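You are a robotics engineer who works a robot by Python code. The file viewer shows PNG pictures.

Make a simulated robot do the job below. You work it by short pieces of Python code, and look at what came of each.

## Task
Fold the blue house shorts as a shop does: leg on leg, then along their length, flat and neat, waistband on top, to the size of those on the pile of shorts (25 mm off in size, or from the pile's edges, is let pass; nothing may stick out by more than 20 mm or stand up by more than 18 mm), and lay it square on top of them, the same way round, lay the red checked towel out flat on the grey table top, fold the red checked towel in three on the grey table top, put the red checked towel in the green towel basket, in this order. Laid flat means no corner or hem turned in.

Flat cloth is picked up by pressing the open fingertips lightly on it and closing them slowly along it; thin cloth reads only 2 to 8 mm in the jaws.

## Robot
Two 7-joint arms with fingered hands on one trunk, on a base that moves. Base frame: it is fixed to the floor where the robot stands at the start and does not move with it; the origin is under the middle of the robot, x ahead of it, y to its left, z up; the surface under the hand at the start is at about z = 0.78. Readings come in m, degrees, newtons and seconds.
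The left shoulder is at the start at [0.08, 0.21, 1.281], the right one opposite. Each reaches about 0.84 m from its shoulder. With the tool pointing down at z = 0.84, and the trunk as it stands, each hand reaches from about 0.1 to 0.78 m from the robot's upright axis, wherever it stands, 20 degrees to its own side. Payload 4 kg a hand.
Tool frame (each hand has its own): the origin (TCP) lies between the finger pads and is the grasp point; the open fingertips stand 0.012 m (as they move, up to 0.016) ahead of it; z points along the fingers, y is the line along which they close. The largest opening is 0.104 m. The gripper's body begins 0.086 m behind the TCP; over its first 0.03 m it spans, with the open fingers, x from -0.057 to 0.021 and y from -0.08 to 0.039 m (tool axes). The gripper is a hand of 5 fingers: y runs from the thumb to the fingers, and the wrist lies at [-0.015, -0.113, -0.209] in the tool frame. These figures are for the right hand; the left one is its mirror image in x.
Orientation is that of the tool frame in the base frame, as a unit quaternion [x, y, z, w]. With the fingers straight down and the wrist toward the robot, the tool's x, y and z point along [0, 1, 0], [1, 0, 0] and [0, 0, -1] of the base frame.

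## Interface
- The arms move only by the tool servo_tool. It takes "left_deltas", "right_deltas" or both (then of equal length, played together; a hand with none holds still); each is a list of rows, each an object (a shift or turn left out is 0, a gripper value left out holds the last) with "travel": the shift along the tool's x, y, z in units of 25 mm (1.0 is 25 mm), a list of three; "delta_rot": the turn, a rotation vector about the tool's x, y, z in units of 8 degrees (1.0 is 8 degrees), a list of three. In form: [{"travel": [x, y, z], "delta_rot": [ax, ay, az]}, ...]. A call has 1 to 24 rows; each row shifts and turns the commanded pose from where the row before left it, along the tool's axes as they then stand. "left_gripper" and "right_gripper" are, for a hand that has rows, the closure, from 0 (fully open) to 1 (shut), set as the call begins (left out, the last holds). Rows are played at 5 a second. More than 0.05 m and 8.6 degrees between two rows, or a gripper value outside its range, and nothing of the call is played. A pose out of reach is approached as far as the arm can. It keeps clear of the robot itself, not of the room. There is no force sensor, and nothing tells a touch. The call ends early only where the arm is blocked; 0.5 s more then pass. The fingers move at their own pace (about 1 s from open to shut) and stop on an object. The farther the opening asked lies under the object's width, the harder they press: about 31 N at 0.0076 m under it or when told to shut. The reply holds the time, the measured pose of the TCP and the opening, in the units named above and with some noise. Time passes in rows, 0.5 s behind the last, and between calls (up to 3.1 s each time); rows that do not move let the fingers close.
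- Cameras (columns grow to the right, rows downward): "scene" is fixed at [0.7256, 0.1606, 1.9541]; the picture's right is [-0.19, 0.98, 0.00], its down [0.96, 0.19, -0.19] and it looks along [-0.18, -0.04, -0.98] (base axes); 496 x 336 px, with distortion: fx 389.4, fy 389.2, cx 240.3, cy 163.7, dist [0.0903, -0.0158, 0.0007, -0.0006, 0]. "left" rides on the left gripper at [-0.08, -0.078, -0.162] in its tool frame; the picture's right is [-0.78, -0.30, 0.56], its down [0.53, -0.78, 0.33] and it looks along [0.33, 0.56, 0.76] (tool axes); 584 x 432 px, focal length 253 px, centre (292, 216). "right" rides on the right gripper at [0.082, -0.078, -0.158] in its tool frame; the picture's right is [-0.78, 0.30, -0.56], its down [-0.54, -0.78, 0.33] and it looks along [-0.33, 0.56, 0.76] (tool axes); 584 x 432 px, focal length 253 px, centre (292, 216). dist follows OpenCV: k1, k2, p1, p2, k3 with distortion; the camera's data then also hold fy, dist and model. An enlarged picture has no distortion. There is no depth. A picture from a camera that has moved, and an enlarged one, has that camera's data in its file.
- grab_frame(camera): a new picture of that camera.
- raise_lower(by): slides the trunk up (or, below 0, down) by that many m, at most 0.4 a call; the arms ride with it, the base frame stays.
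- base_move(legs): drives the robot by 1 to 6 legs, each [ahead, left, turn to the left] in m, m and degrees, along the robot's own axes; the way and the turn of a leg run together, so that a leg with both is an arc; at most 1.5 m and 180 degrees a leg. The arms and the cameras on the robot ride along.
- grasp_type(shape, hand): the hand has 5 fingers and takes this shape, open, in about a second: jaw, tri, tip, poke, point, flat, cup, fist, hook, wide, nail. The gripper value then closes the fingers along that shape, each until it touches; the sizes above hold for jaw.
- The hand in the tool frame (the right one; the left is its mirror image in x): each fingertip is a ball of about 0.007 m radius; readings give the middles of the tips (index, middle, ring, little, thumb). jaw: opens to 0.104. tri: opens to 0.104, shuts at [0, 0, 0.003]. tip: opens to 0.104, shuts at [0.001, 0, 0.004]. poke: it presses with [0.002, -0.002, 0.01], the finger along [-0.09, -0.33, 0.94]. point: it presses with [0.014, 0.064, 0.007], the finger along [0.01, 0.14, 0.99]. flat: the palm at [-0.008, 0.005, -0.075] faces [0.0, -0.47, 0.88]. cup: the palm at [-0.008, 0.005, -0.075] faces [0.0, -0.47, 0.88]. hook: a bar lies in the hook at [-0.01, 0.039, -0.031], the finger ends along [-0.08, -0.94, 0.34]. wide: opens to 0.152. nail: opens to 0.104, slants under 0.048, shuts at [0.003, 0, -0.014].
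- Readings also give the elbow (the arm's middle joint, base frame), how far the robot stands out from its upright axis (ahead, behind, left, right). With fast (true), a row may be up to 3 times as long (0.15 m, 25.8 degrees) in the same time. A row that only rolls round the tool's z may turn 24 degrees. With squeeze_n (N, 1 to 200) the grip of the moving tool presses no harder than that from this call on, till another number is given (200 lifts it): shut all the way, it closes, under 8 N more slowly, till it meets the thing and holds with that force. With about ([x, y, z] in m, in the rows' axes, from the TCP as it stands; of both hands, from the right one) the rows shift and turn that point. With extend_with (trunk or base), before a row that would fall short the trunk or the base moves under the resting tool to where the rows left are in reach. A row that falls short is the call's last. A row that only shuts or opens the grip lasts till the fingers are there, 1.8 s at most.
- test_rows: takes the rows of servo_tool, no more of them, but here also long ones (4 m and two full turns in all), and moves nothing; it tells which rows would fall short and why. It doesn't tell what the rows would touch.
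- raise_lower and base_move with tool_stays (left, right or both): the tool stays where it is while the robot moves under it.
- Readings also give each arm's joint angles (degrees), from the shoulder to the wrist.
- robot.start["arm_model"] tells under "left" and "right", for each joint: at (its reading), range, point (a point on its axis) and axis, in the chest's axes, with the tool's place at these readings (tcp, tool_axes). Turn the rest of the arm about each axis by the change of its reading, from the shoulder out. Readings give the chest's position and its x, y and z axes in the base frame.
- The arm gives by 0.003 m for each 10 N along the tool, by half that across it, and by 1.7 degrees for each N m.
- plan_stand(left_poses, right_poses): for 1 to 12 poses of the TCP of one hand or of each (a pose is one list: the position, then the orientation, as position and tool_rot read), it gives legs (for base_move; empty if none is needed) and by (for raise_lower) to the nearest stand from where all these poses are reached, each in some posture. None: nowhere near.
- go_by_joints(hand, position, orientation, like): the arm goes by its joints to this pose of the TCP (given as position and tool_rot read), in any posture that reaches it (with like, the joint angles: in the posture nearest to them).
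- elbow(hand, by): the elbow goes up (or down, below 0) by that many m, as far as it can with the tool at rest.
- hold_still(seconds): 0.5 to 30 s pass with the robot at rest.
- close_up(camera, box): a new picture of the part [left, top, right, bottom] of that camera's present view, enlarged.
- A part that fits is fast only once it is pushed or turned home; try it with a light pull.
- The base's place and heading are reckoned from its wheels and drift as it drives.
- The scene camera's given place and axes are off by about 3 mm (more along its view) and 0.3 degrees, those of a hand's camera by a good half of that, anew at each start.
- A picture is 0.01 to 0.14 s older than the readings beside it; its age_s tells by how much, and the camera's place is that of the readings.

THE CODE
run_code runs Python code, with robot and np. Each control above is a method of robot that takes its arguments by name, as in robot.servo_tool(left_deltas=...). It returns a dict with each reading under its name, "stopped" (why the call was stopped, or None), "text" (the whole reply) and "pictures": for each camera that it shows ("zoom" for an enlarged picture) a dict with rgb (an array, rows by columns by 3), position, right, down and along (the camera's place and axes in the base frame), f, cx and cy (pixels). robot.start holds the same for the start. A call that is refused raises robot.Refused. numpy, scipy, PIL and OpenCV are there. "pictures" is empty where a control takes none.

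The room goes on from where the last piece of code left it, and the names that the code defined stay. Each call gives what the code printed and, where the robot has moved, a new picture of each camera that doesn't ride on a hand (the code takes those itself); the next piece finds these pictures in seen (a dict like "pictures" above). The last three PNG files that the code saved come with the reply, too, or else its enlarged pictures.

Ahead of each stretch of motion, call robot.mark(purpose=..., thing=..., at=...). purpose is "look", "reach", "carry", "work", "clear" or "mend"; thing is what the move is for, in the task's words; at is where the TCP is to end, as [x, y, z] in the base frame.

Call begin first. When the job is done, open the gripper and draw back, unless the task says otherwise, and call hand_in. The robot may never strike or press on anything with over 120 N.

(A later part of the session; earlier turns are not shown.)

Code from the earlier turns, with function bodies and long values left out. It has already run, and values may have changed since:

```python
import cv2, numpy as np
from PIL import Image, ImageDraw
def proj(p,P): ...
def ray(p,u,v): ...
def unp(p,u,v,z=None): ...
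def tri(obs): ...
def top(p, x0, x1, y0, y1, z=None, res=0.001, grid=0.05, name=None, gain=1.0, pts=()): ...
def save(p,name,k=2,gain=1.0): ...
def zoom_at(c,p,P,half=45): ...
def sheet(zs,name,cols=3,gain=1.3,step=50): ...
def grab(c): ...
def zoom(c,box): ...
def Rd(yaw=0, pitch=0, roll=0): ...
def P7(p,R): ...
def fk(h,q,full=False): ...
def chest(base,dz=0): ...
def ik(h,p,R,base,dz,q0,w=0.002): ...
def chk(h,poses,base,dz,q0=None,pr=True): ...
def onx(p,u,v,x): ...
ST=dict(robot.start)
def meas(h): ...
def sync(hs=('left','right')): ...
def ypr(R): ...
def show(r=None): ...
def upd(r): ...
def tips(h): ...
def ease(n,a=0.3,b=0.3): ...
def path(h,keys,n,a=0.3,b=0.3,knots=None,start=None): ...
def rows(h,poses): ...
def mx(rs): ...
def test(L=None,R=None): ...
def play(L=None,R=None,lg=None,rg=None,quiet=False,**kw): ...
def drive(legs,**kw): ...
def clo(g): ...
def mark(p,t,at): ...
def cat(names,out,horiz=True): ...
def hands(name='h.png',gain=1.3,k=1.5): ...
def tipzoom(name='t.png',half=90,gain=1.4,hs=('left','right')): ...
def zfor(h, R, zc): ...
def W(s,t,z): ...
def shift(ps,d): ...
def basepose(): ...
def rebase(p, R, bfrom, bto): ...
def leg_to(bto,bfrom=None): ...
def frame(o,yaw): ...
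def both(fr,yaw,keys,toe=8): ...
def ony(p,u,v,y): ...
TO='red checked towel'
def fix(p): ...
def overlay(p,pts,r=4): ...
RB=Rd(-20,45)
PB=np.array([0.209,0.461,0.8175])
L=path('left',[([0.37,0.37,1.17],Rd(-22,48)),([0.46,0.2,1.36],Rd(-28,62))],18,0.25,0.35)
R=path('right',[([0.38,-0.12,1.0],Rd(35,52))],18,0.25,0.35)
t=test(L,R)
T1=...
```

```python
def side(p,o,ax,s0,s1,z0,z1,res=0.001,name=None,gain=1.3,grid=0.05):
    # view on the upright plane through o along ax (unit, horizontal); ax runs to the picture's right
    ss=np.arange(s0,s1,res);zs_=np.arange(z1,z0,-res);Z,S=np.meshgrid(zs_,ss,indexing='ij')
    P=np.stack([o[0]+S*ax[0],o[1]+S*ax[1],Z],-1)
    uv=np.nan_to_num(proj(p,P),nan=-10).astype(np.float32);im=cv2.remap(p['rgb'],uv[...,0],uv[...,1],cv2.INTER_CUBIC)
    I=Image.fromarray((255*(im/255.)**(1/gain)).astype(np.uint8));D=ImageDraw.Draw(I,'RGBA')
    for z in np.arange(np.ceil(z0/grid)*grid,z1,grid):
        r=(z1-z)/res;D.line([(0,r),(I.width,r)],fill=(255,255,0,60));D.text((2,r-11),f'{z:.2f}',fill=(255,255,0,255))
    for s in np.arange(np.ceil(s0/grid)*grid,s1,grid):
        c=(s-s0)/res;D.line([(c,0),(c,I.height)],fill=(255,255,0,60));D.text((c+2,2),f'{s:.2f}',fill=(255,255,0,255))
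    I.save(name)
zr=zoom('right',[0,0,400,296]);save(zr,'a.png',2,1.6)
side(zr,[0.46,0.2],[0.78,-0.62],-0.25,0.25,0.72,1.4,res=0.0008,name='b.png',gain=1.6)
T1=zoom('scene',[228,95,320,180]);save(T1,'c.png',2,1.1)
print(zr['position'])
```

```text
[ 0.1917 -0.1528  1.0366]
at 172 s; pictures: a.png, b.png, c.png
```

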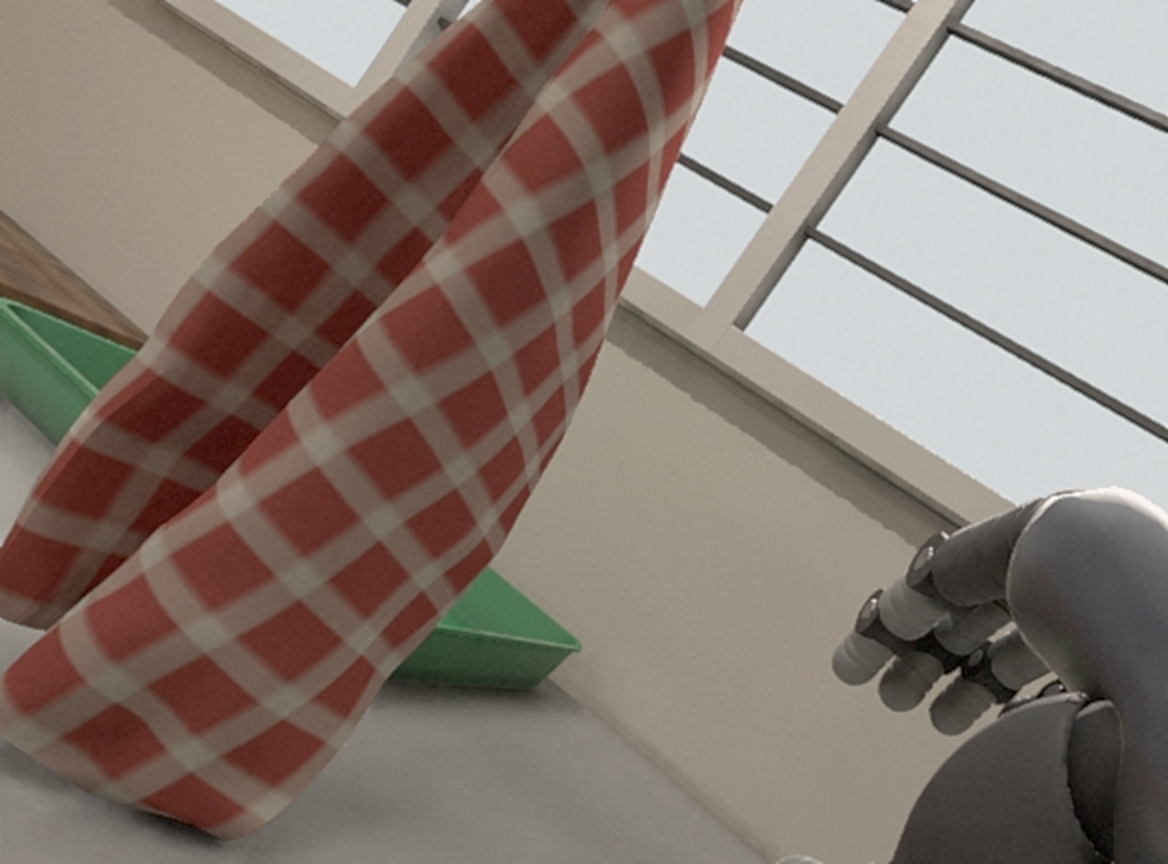

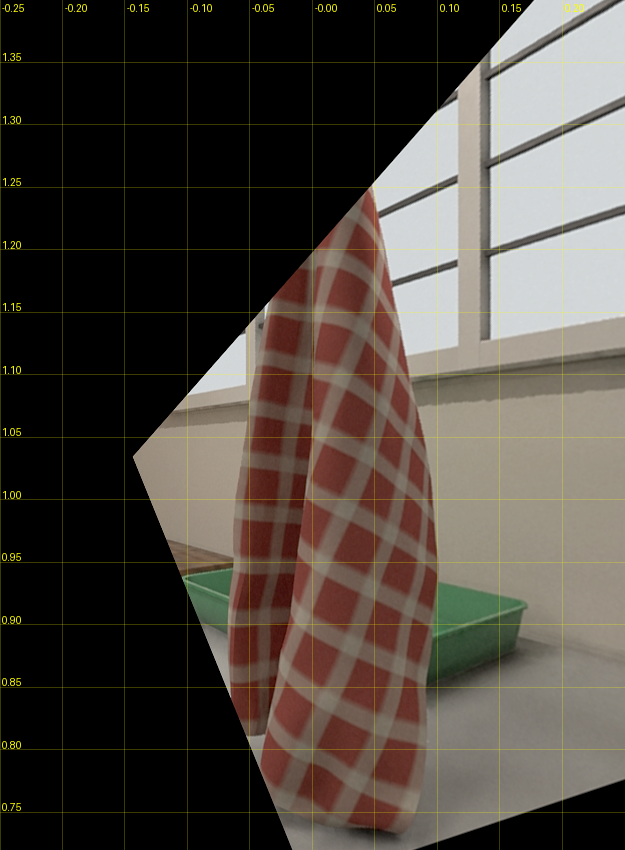

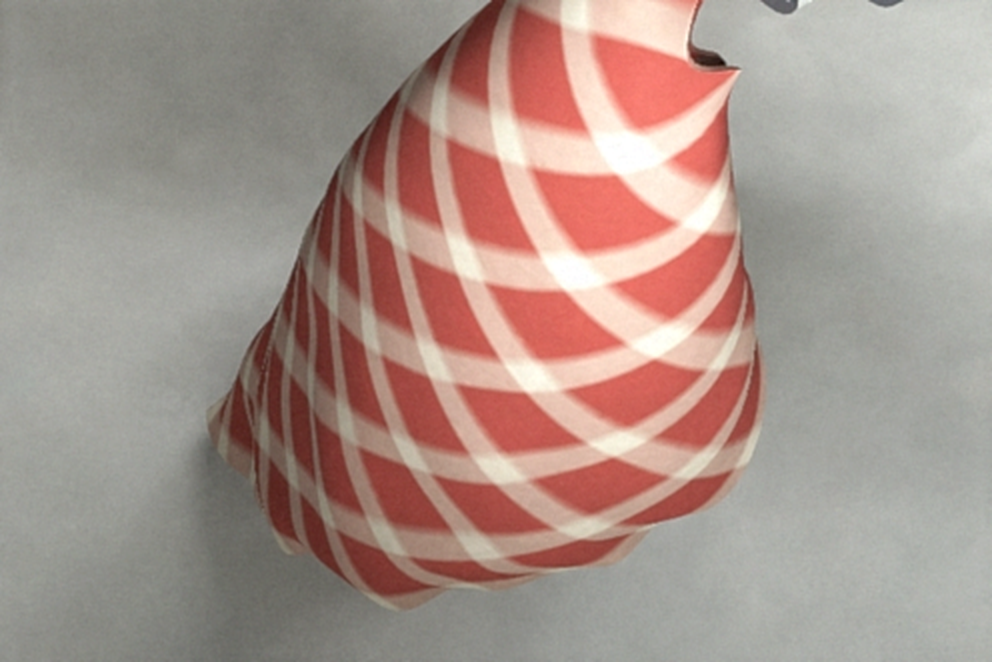

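```python
zl=zoom('left',[260,235,530,432]);save(zl,'a.png',2,1.9)
T1=zoom('scene',[270,75,330,120]);save(T1,'b.png',2,1.1)
print(zl['position'])
```

```text
[0.2651 0.2155 1.3685]
at 172 s; pictures: a.png, b.png
```

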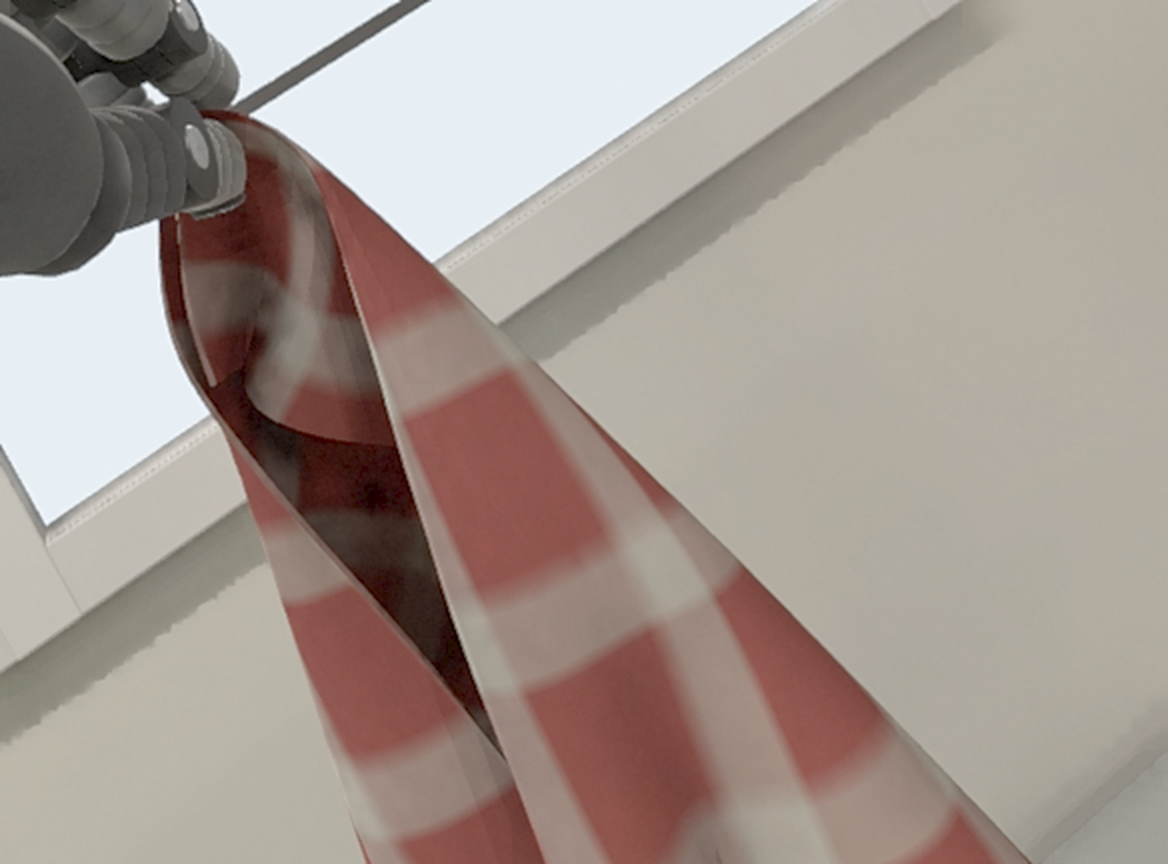

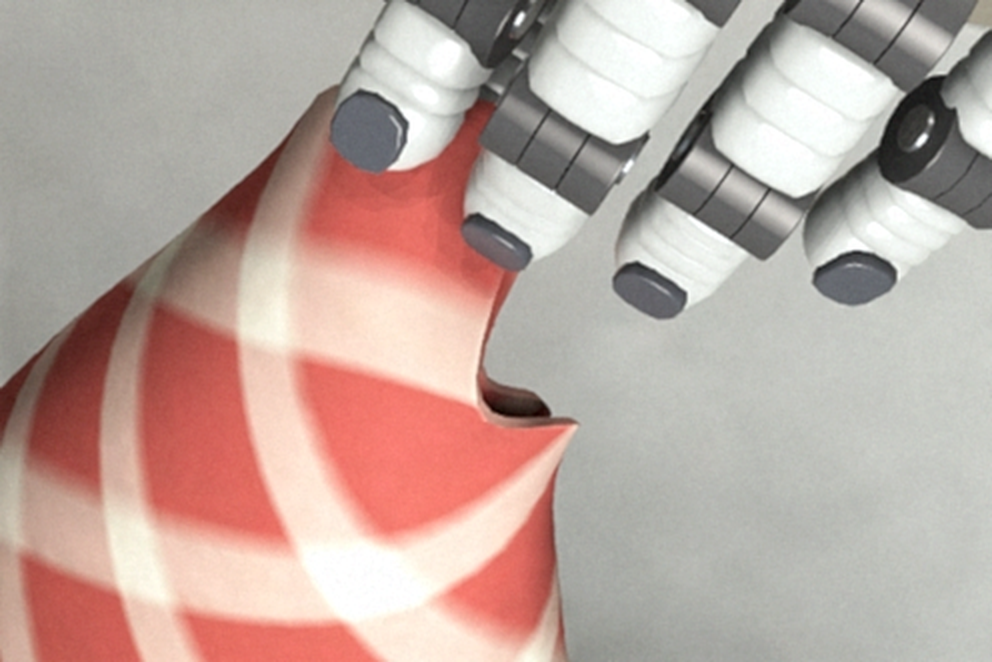

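```python
from matplotlib.path import Path as MP
HM=np.array([(283,222),(312,188),(365,165),(395,165),(440,205),(530,265),(584,270),(584,432),(470,432),(380,330),(300,330),(260,300),(275,290),(330,290),(330,255)],float)
CAMT={}
for h in('left','right'):
    p=grab(h);P,R=meas(h);CAMT[h]={k:(R.inv().apply(p[k]-P) if k=='position' else R.inv().apply(p[k])) for k in('position','right','down','along')}
def camat(h,P,R):
    c={k:(R.apply(v_)+(np.array(P) if k=='position' else 0)) for k,v_ in CAMT[h].items()};c.update(f=253.1,cx=292,cy=216);return c
def vis(h,P,R,pts):
    uv=np.nan_to_num(proj(camat(h,P,R),np.array(pts)),nan=-99);m=HM.copy()
    if h=='left':m[:,0]=584-m[:,0]
    return (uv[:,0]>3)&(uv[:,0]<581)&(uv[:,1]>3)&(uv[:,1]<429)&~MP(m).contains_points(uv)
pts=np.array([[0.47+dx,0.2+dy,z] for dx in(-0.1,0.1) for dy in(-0.1,0.1) for z in np.arange(0.8,1.25,0.05)])
res=[]
for x in(0.3,0.36,0.42):
  for y in(-0.12,-0.06):
    for z in(0.98,1.05):
      for yw in(40,50,60,70,80):
        for pt in(45,55,65):
            res.append((vis('right',[x,y,z],Rd(yw,pt),pts).mean(),x,y,z,yw,pt))
print(sorted(res,reverse=True)[:12])
```

```text
Traceback (most recent call last):
  File "code76", line 2, in <module>
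    from matplotlib.path import Path as MP
ModuleNotFoundError: No module named 'matplotlib'
at 172 s; pictures: none, as the robot has not moved
```

```python
HM=np.array([(283,222),(312,188),(365,165),(395,165),(440,205),(530,265),(584,270),(584,432),(470,432),(380,330),(300,330),(260,300),(275,290),(330,290),(330,255)],np.int32)
MASK={'right':cv2.fillPoly(np.zeros((433,585),np.uint8),[HM],1)};MASK['left']=MASK['right'][:,::-1]
CAMT={}
for h in('left','right'):
    p=grab(h);P,R=meas(h);CAMT[h]={k:(R.inv().apply(p[k]-P) if k=='position' else R.inv().apply(p[k])) for k in('position','right','down','along')}
def camat(h,P,R):
    c={k:(R.apply(v_)+(np.array(P) if k=='position' else 0)) for k,v_ in CAMT[h].items()};c.update(f=253.1,cx=292,cy=216);return c
def vis(h,P,R,pts):
    uv=np.nan_to_num(proj(camat(h,P,R),np.array(pts)),nan=-99)
    ins=(uv[:,0]>3)&(uv[:,0]<581)&(uv[:,1]>3)&(uv[:,1]<429)
    ii=np.clip(uv,0,[584,432]).astype(int)
    return ins&(MASK[h][ii[:,1],ii[:,0]]==0)
pts=np.array([[0.47+dx,0.2+dy,z] for dx in(-0.1,0.1) for dy in(-0.1,0.1) for z in np.arange(0.8,1.25,0.05)])
res=[]
for x in(0.3,0.36,0.42):
  for y in(-0.12,-0.06):
    for z in(0.98,1.05):
      for yw in(40,50,60,70,80):
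        for pt in(45,55,65):
            res.append((round(float(vis('right',[x,y,z],Rd(yw,pt),pts).mean()),2),x,y,z,yw,pt))
print(sorted(res,reverse=True)[:12])
```

```text
[(1.0, 0.42, -0.06, 1.05, 60, 55), (1.0, 0.42, -0.06, 1.05, 60, 45), (1.0, 0.42, -0.06, 0.98, 60, 65), (1.0, 0.42, -0.12, 1.05, 70, 65), (1.0, 0.42, -0.12, 1.05, 70, 55), (1.0, 0.42, -0.12, 1.05, 70, 45), (1.0, 0.42, -0.12, 1.05, 60, 55), (1.0, 0.42, -0.12, 1.05, 60, 45), (1.0, 0.42, -0.12, 0.98, 70, 65), (1.0, 0.42, -0.12, 0.98, 70, 55), (1.0, 0.42, -0.12, 0.98, 60, 65), (1.0, 0.36, -0.06, 1.05, 50, 55)]
at 172 s; pictures: none, as the robot has not moved
```

```python
L=path('left',[([0.46,0.2,1.51],Rd(-28,78))],11,0.3,0.4)
R=path('right',[([0.39,-0.09,1.04],Rd(56,55))],11,0.3,0.4)
t=test(L,R)
if 'every row is in reach' in t:
    play(L,R)
    b_=grab('right');save(b_,'a.png',2,1.6)
    side(b_,[0.46,0.2],[0.85,-0.53],-0.25,0.25,0.72,1.45,res=0.0008,name='b.png',gain=1.6)
    T1=zoom('scene',[200,40,360,190]);save(T1,'c.png',2,1.1)
```

```text
L max (np.float64(0.021), np.float64(2.2))
R max (np.float64(0.007), np.float64(2.9))
every row is in reach
left fingertips at the last pose, as now bent (base frame): [[0.462, 0.194, 1.516], [0.47, 0.21, 1.514], [0.472, 0.227, 1.51], [0.469, 0.245, 1.515], [0.462, 0.2, 1.502]]
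right fingertips at the last pose, as now bent (base frame): [[0.397, -0.069, 1.063], [0.412, -0.077, 1.065], [0.423, -0.089, 1.066], [0.43, -0.104, 1.076], [0.381, -0.103, 1.011]]
l [0.4598 0.201  1.5109] [-27.3  78.1  -0.6] open 0.0 dcmd [-0.2  1.   0.9] q [ 25  71  -6 125  43 -71  17]
r [ 0.39   -0.0897  1.04  ] [56.2 54.7 -0.2] open 0.0475 dcmd [0.  0.3 0. ] q [ 46  -7  -8 109  92 -95 -77]
t 174.4 base [0.0084, 0.0656, -1.0] chest z 1.28
at 175 s; pictures: scene, a.png, b.png, c.png
```

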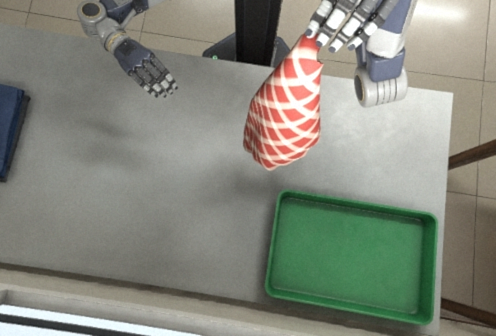

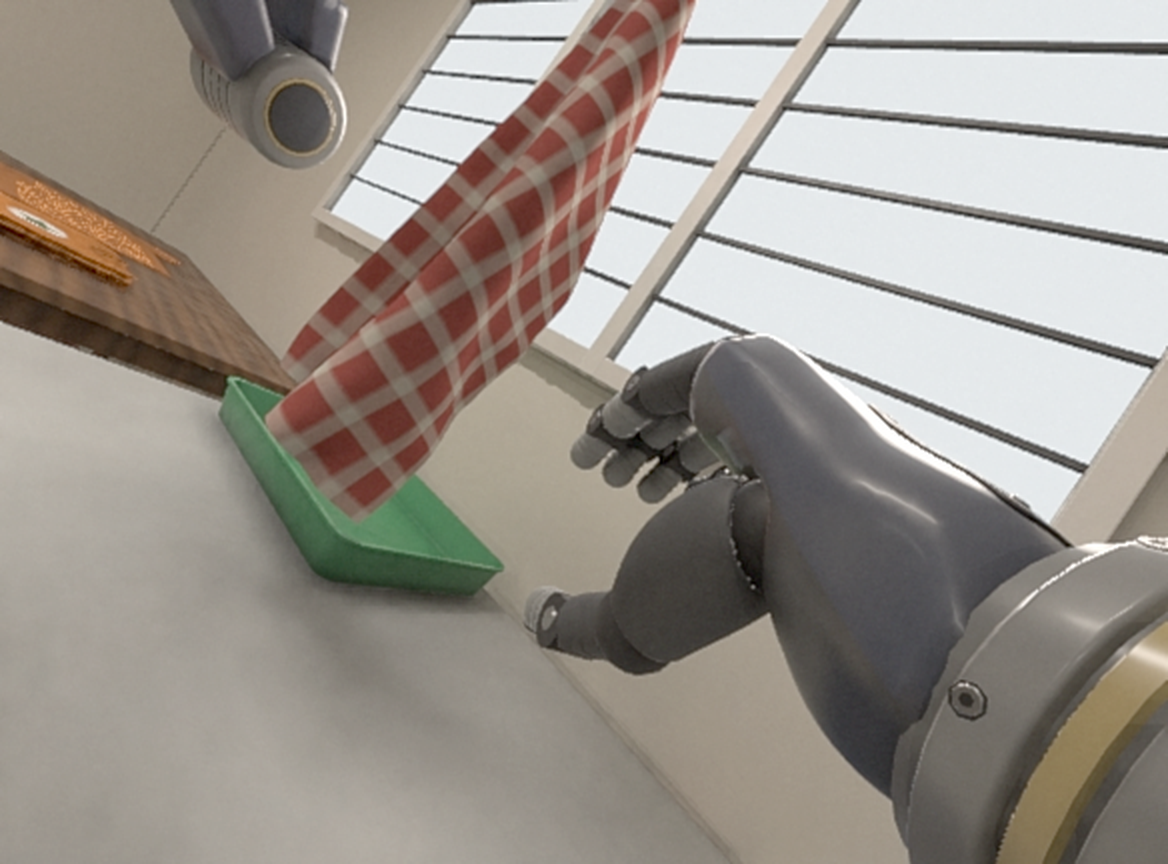

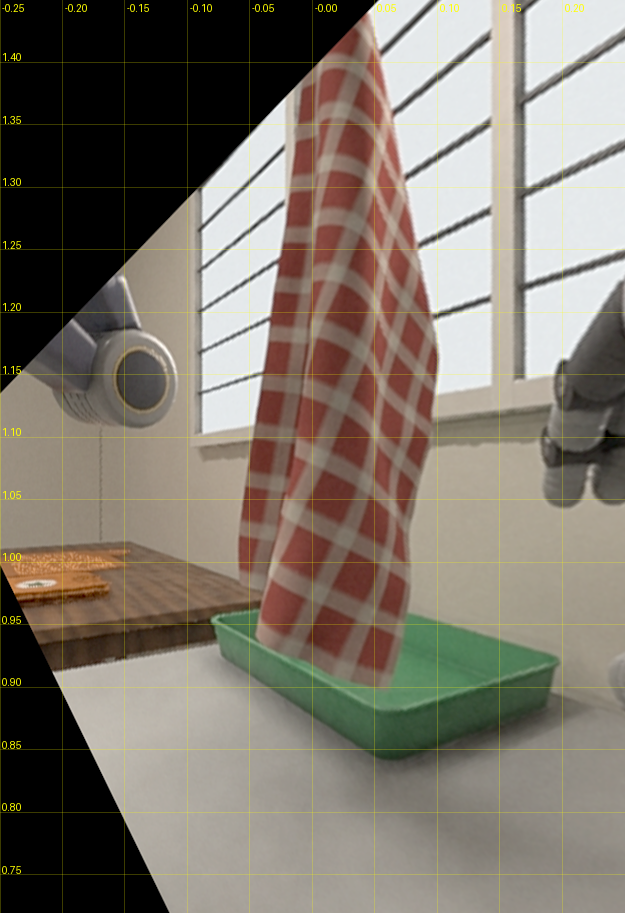

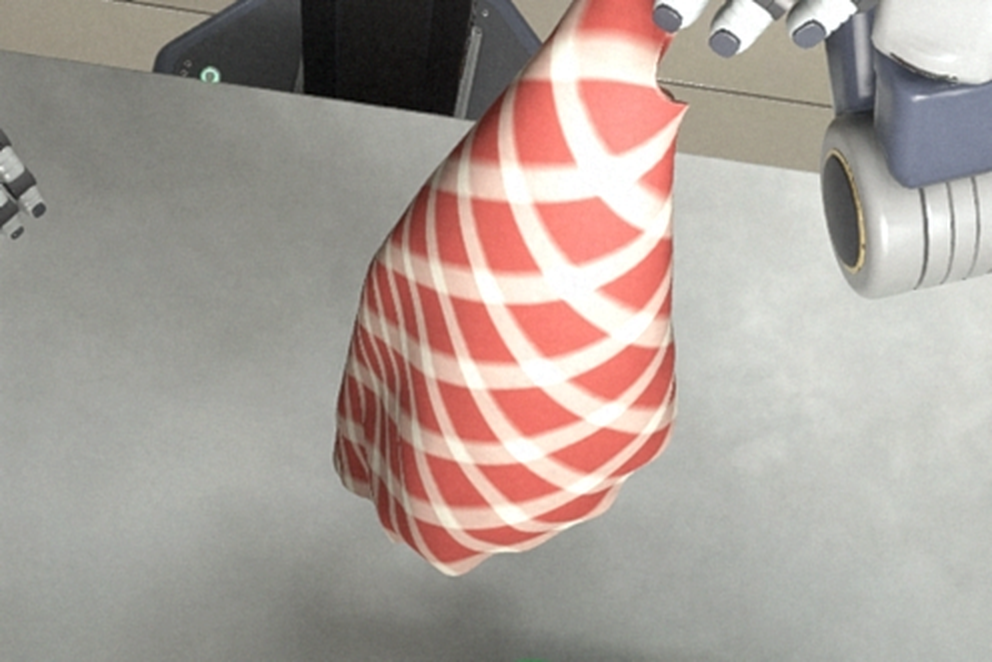

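```python
zr=zoom('right',[110,140,280,270]);sheet([zr],'a.png',cols=1,gain=1.8);Image.open('a.png').resize((1168,864),Image.LANCZOS).save('a.png')
zs2=zoom('scene',[235,115,300,175]);sheet([zs2],'b.png',cols=1,gain=1.1);Image.open('b.png').resize((992,662),Image.LANCZOS).save('b.png')
print(zr['position'])
```

```text
[ 0.2251 -0.1898  1.0688]
at 175 s; pictures: a.png, b.png
```

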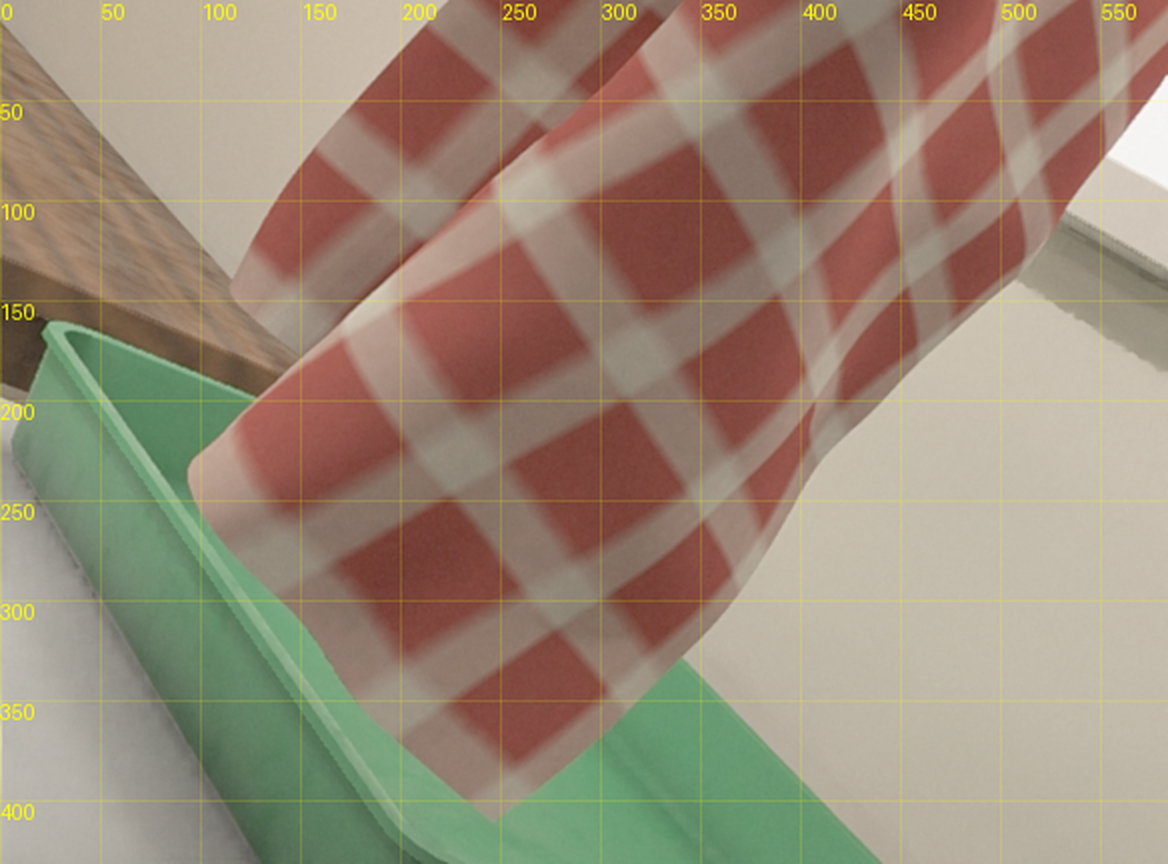

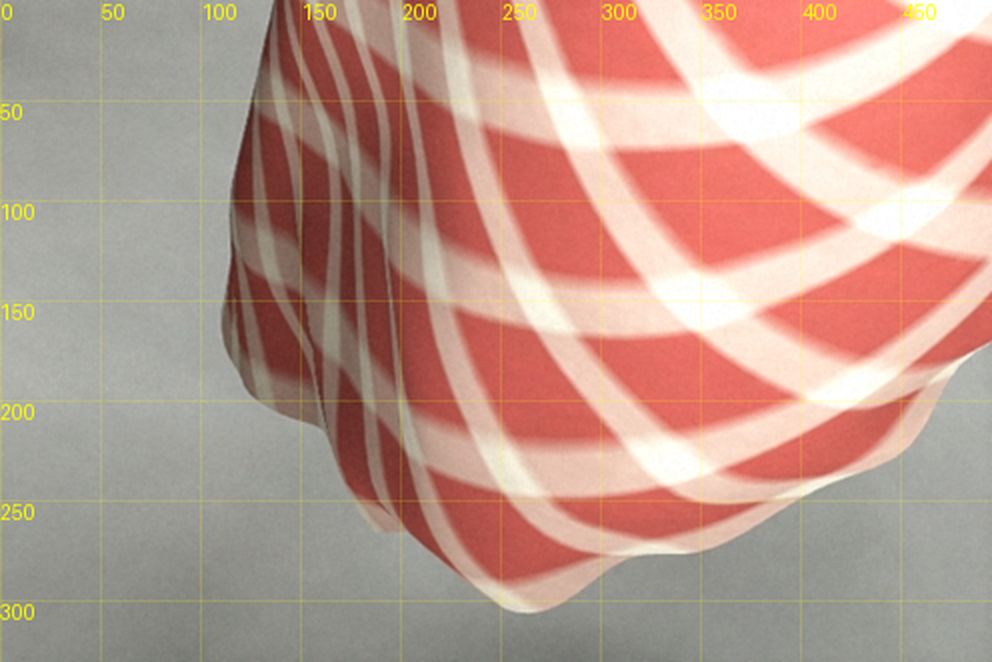

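```python
show()
ps=grab('scene'); pl,pr=hands()
save(ps,'s.png',2)
```

```text
l [0.4598 0.201  1.5109] [-27.3  78.1  -0.6] open 0.0 dcmd [-0.2  1.   0.9] q [ 25  71  -6 125  43 -71  17]
r [ 0.39   -0.0897  1.04  ] [56.2 54.7 -0.2] open 0.0475 dcmd [0.  0.3 0. ] q [ 46  -7  -8 109  92 -95 -77]
t 174.4 base [0.0084, 0.0656, -1.0] chest z 1.28
at 175 s; pictures: h.png, s.png
```

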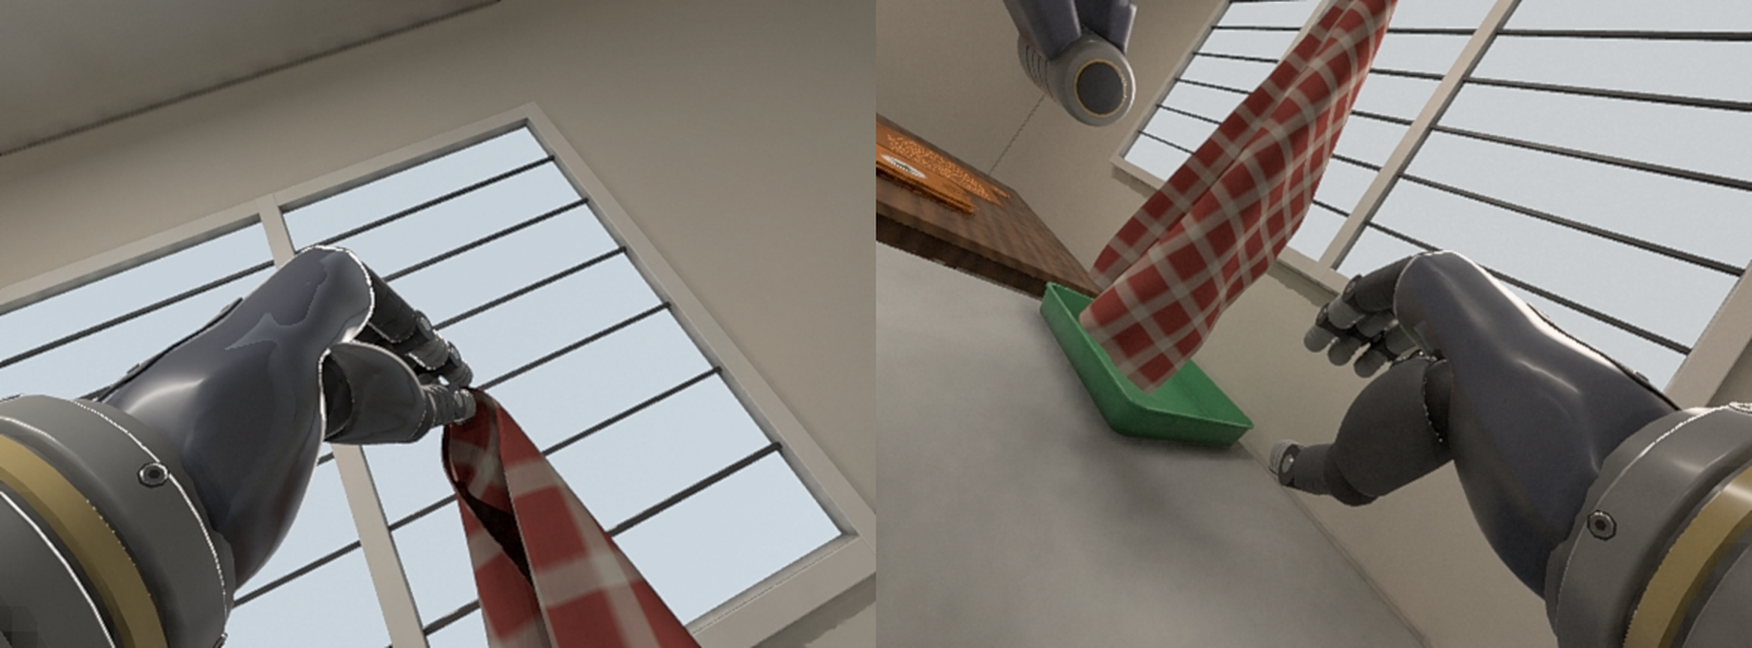

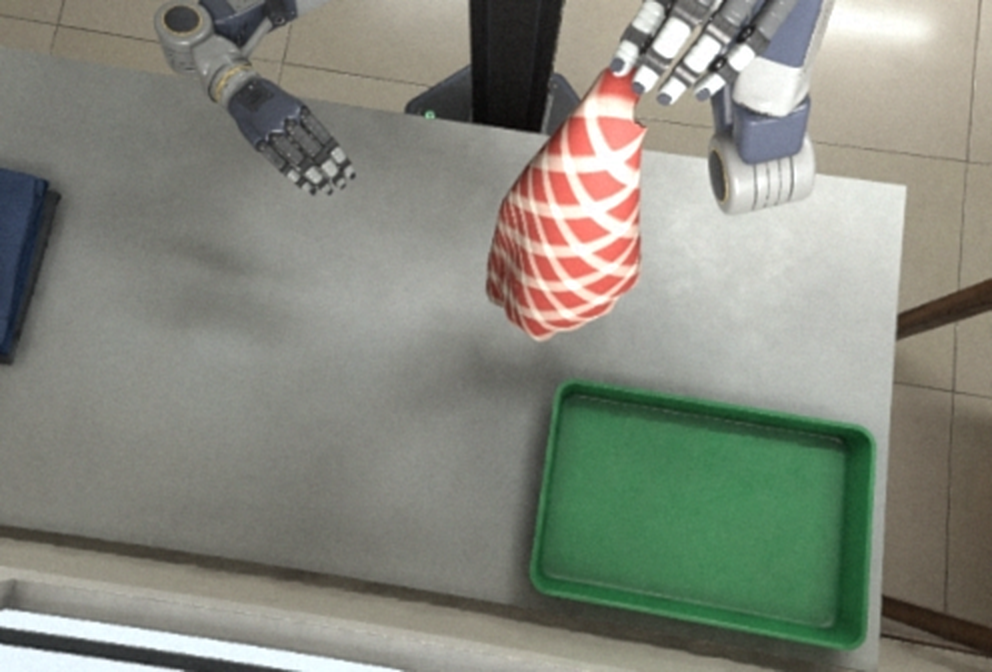

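```python
zr=zoom('right',[120,120,290,280]); zs2=zoom('scene',[225,70,345,185])
sheet([zr,zs2],'a.png',cols=2)
print(pr['position'],pr['along'])
side(pr,np.array([0.46,0.2]),np.array([0.96,-0.28]),-0.25,0.25,0.8,1.55,0.001,'b.png')
```

```text
[ 0.2251 -0.1898  1.0688] [0.8048 0.5934 0.0134]
at 175 s; pictures: a.png, b.png
```

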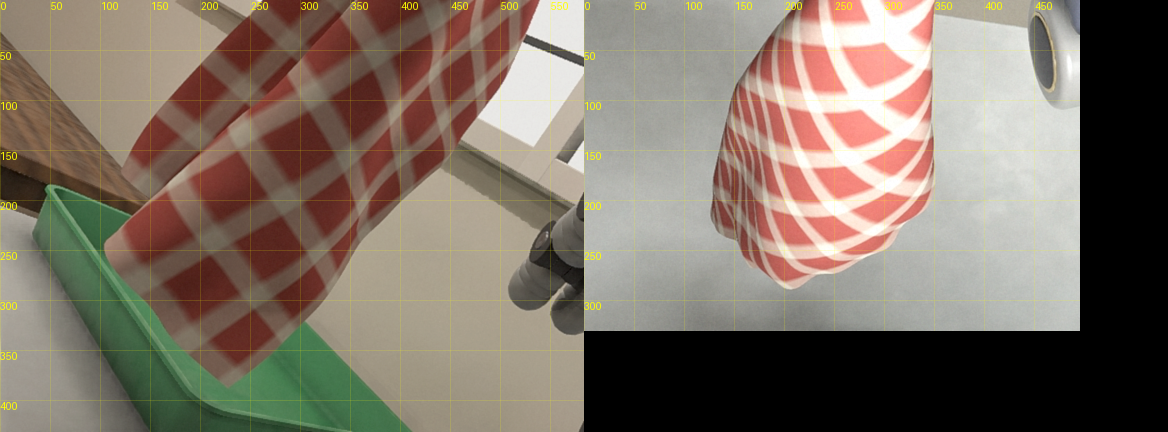

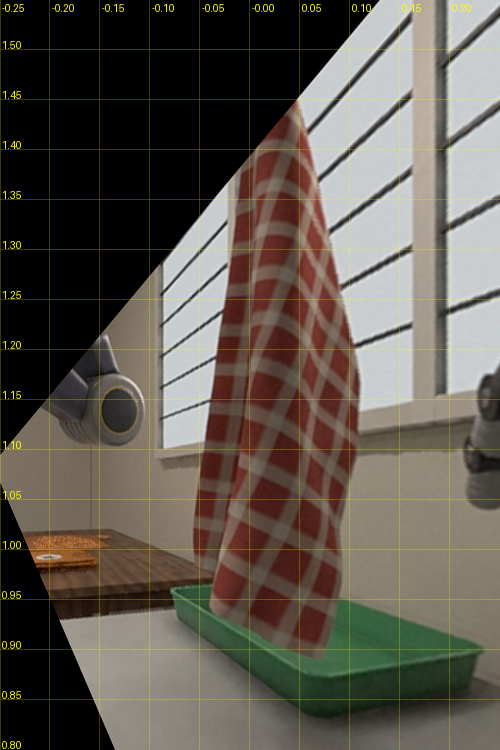

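```python
for uv in [(205,288),(135,228),(150,240)]:
    print(uv,tri([(zr,228,387),(zs2,*uv)]))
KL=[([0.37,0.06,1.47],Rd(-58,74)),([0.35,0.0,1.41],Rd(-70,70)),([0.44,0.01,1.335],Rd(-70,66)),([0.74,0.06,1.05],Rd(-55,52)),([0.775,0.065,0.88],Rd(-40,40))]
KR=[([0.33,-0.22,1.03],Rd(50,40)),([0.32,-0.24,0.96],Rd(45,20))]
_=chk('left',KL,basepose(),0,ST['left_joints'] if 'left_joints' in ST else None)
print([k for k in ST.keys()])
```

```text
(205, 288) (array([0.5316, 0.1949, 0.8861]), [0.00705286138299379, 0.007052861382993832])
(135, 228) (array([0.4858, 0.1246, 0.9156]), [0.002182922048178567, 0.002182922048178601])
(150, 240) (array([0.4949, 0.1392, 0.9096]), [1.7446918808360177e-05, 1.7446918808203866e-05])
l [0.37 0.06 1.47] err 0.000 0.0 marg 17 [  2.  65.  -4. 130.  53. -75.  14.] [0.35 0.28 1.13]
l [0.35 0.   1.41] err 0.000 0.0 marg 17 [  1.  52. -14. 130.  59. -64.   7.] [0.32 0.28 1.08]
l [0.44  0.01  1.335] err 0.000 0.0 marg 31 [  6.  40. -15. 116.  74. -59. -21.] [0.27 0.3  1.04]
l [0.74 0.06 1.05] err 0.000 0.0 marg 33 [ -1.  52.   2.  35.  89. -54. -92.] [0.32 0.27 1.08]
l [0.775 0.065 0.88 ] err 0.009 1.7 marg 0 [  -6.   58.   16.    2.   96.  -34. -124.] [0.33 0.24 1.11]
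['stopped', 'text', 'clock', 'left_position', 'left_tool_rot', 'left_opening', 'left_shape', 'left_fingertips', 'left_joint angles', 'left_elbow', 'right_position', 'right_tool_rot', 'right_opening', 'right_shape', 'right_fingertips', 'right_joint angles', 'right_elbow', 'trunk travel left (down, up)', 'robot x, y, heading', 'stands out', 'chest position', 'chest axes', 'pictures', 'arm_model', "left joints allow a turn about the tool's z of", "right joints allow a turn about the tool's z of", 'cut short']
at 175 s; pictures: none, as the robot has not moved
```

```python
L=path('left',[([0.385,0.08,1.49],Rd(-55,75)),([0.345,0.02,1.42],Rd(-70,70))],14,0.3,0.4)
Rr=path('right',[([0.33,-0.26,0.99],Rd(50,35))],14,0.2,0.4)
t=test(L,Rr)
if t.count('every row is in reach')>=1 and 'short' not in t:
    mark('carry',TO,[0.735,0.06,0.88])
    play(L,Rr)
    pl,pr=hands()
```

```text
L max (np.float64(0.027), np.float64(5.0))
R max (np.float64(0.019), np.float64(2.1))
every row is in reach
left fingertips at the last pose, as now bent (base frame): [[0.342, 0.013, 1.426], [0.358, 0.02, 1.423], [0.37, 0.032, 1.42], [0.381, 0.046, 1.427], [0.345, 0.02, 1.411]]
right fingertips at the last pose, as now bent (base frame): [[0.343, -0.234, 1.004], [0.357, -0.244, 1.006], [0.368, -0.257, 1.008], [0.376, -0.27, 1.02], [0.314, -0.279, 0.969]]
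l [0.3442 0.0216 1.4204] [-70.   70.   -0.1] open 0.0 dcmd [-0.8  1.6  0.4] q [ 10  56 -15 131  66 -64  11]
r [ 0.3307 -0.2591  0.9901] [49.9 34.9 -0. ] open 0.0475 dcmd [0.7 0.9 0.1] q [  96   11  -33  100   85 -115  -78]
t 179.4 base [0.0084, 0.0656, -1.0] chest z 1.2801
at 180 s; pictures: scene, h.png
```

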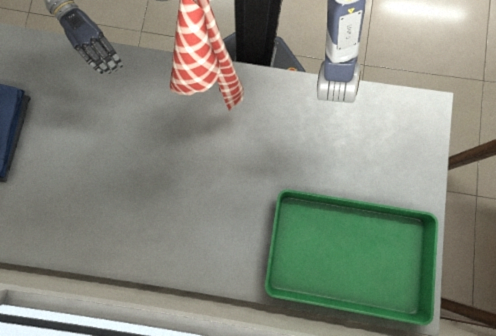

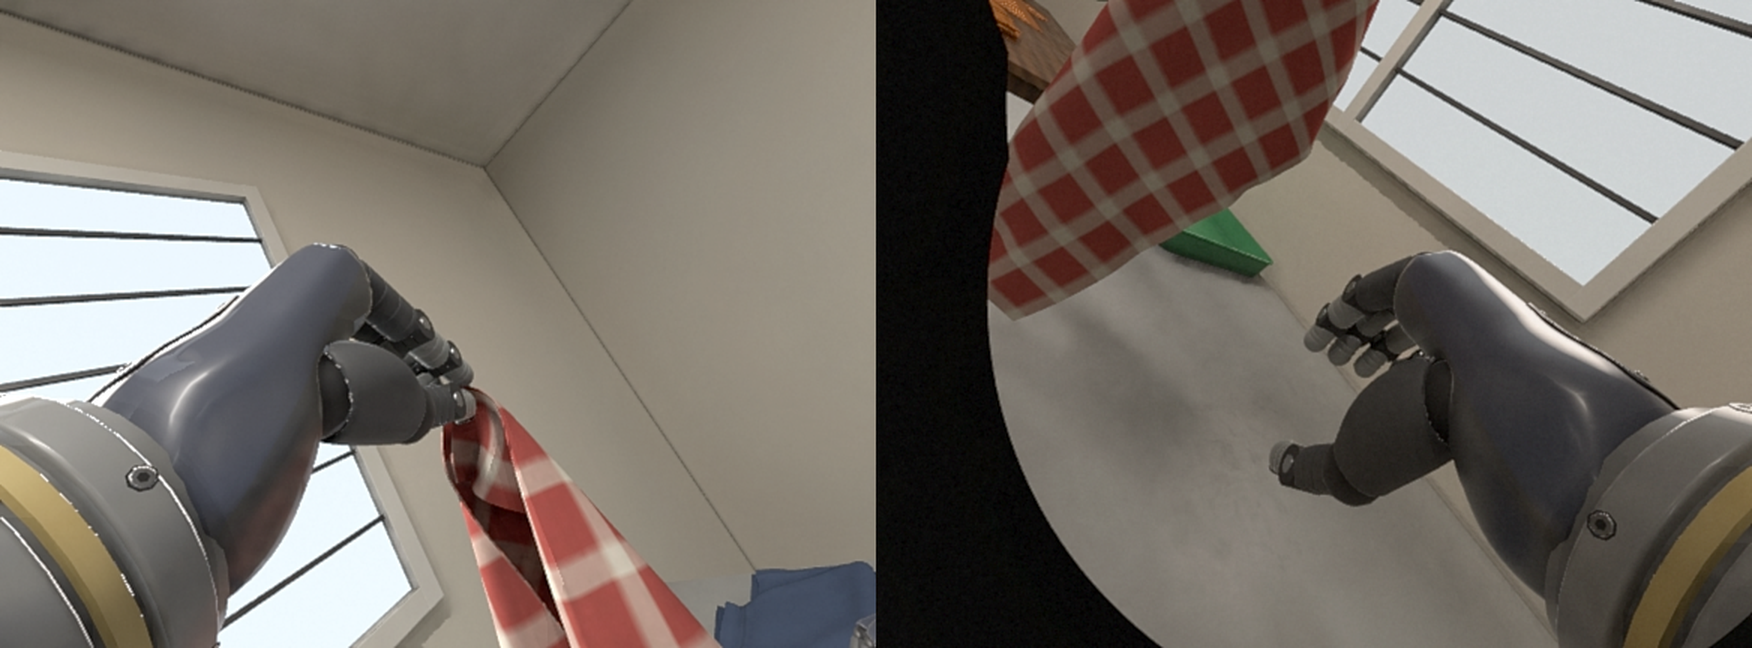

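```python
zs2=zoom('scene',[140,0,290,120]); zr=zoom('right',[50,20,340,235])
sheet([zs2,zr],'a.png',cols=2)
print(ST['right_elbow'],ST['left_elbow'])
```

```text
[0.069, -0.187, 0.982] [0.327, 0.312, 1.096]
at 183 s; pictures: a.png
```

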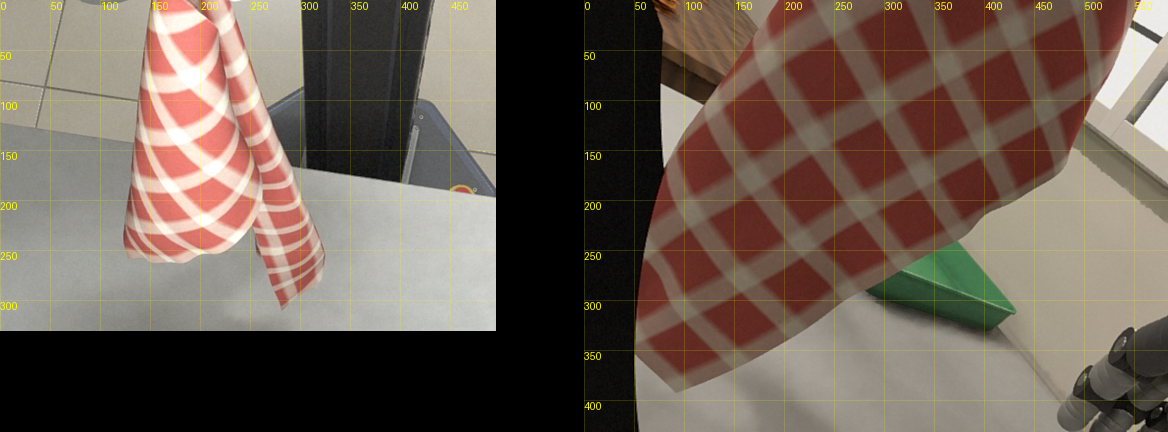

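```python
for nm,uv,z in [('E1',(281,309),0.885),('mid',(305,292),0.885),('fold',(324,268),0.885),('fold2',(325,255),0.885),('R',(125,250),1.0),('far',(185,262),1.05),('E2?',(255,195),1.1)]:
    print(nm,np.round(unp(zs2,*uv,z),3))
print(np.round(unp(zr,92,392,0.82),3))
z3=zoom('scene',[195,45,265,120]);sheet([z3],'a.png',cols=1)
```

```text
E1 [0.384 0.05  0.885]
mid [0.361 0.071 0.885]
fold [0.332 0.085 0.885]
fold2 [0.318 0.083 0.885]
R [ 0.392 -0.091  1.   ]
far [ 0.41  -0.024  1.05 ]
E2? [0.359 0.03  1.1  ]
[ 0.301 -0.033  0.82 ]
at 184 s; pictures: a.png
```

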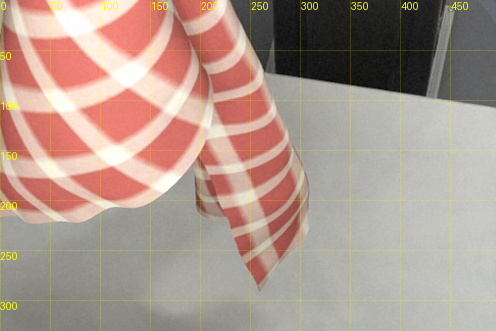

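```python
L=path('left',[([0.42,0.05,1.355],Rd(-68,67)),([0.67,0.13,1.09],Rd(-55,55))],18,0.3,0.3)
Rr=path('right',[([0.335,-0.22,0.97],Rd(47,27)),([0.33,-0.11,0.89],Rd(40,8))],18,0.5,0.3,knots=[0,0.45,1])
t=test(L,Rr)
q0=ST['right_joint angles']
_=chk('right',[Rr[-1],([0.36,-0.02,0.79],Rd(35,0))],basepose(),0,q0)
```

```text
L max (np.float64(0.038), np.float64(1.8))
R max (np.float64(0.023), np.float64(3.4))
every row is in reach
left fingertips at the last pose, as now bent (base frame): [[0.67, 0.122, 1.094], [0.683, 0.132, 1.092], [0.692, 0.148, 1.09], [0.7, 0.163, 1.099], [0.67, 0.131, 1.082]]
right fingertips at the last pose, as now bent (base frame): [[0.35, -0.085, 0.89], [0.363, -0.097, 0.89], [0.372, -0.11, 0.894], [0.383, -0.12, 0.907], [0.306, -0.13, 0.882]]
r [ 0.33 -0.11  0.89] err 0.000 0.0 marg 25 [ 58. -25. -24. 122.  34. -88. -76.] [ 0.   -0.03  1.02]
r [ 0.36 -0.02  0.79] err 0.000 0.0 marg 40 [ 49. -26. -41. 103.  13. -58. -55.] [-0.02 -0.04  1.02]
at 184 s; pictures: scene
```

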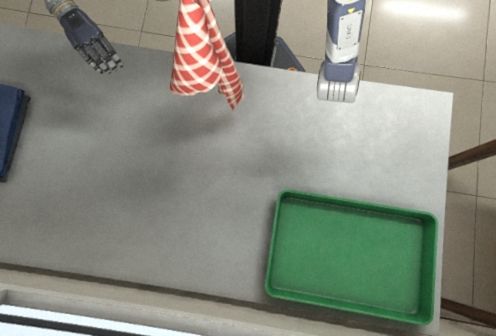

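```python
mark('carry',TO,[0.67,0.13,1.09])
play(L,None)
pl,pr=hands()
zs2=zoom('scene',[130,20,350,200]);sheet([zs2],'a.png',cols=1)
```

```text
l [0.6692 0.1315 1.0905] [-54.6  55.1  -0.3] open 0.0 dcmd [-0.8  1.5  0.5] q [ 15  38 -11  65  92 -59 -76]
r [ 0.3307 -0.259   0.9901] [49.9 34.9 -0. ] open 0.0475 dcmd [0.7 1.  0.1] q [  96   11  -33  100   85 -116  -78]
t 187.6 base [0.0084, 0.0656, -1.0] chest z 1.2806
at 188 s; pictures: scene, h.png, a.png
```

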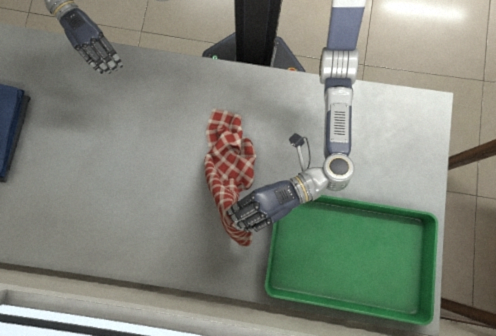

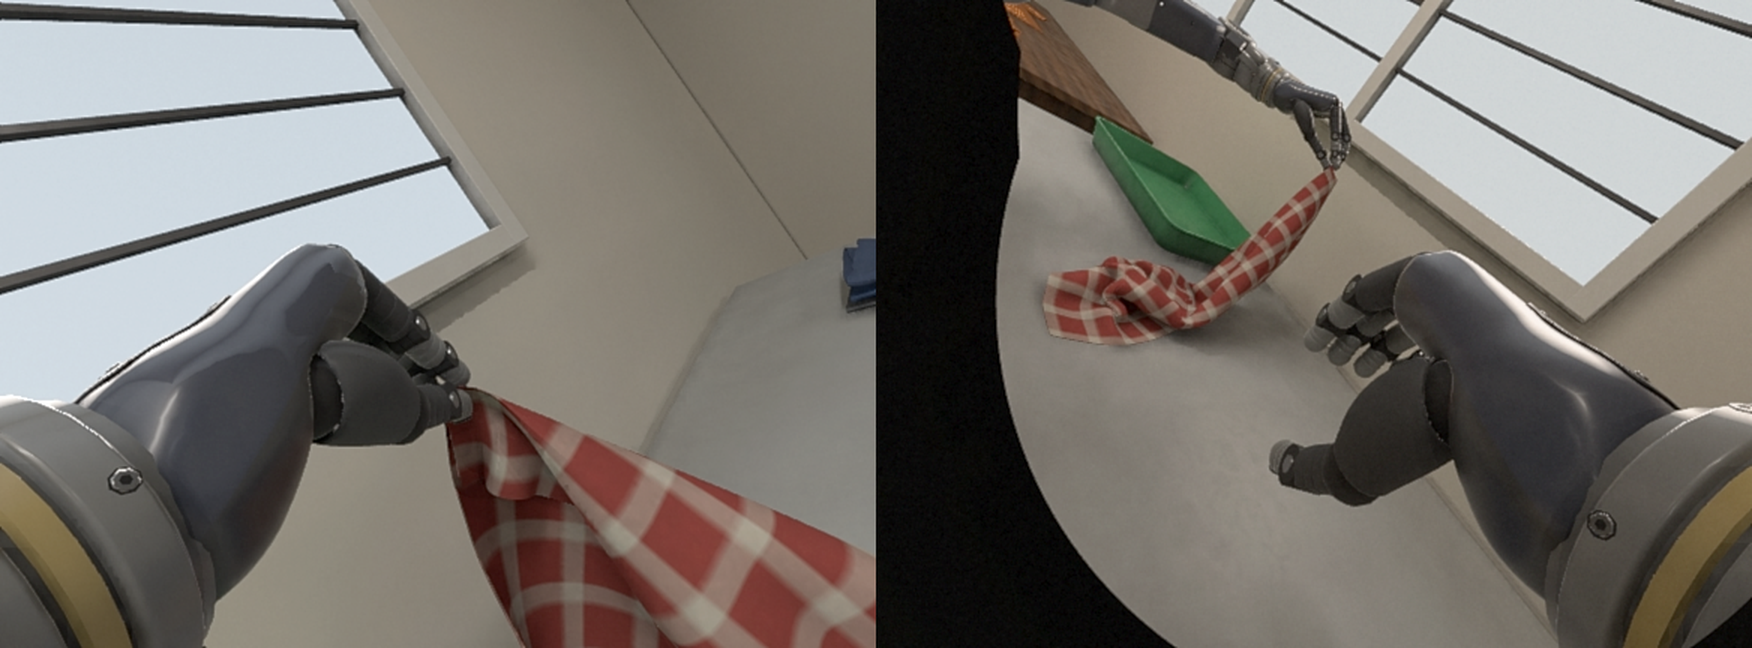

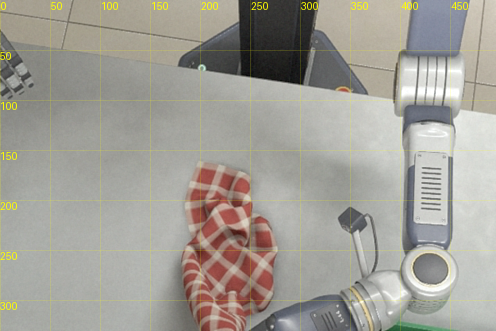

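```python
zs2=zoom('scene',[185,95,285,195]); zr=zoom('right',[100,140,250,251])
sheet([zs2,zr],'a.png',cols=2)
top(zs2,0.25,0.6,-0.15,0.2,res=0.0005,name='b.png',gain=1.2)
top(zr,0.25,0.6,-0.15,0.2,res=0.0005,name='c.png',gain=1.4)
```

```text
at 188 s; pictures: a.png, b.png, c.png
```

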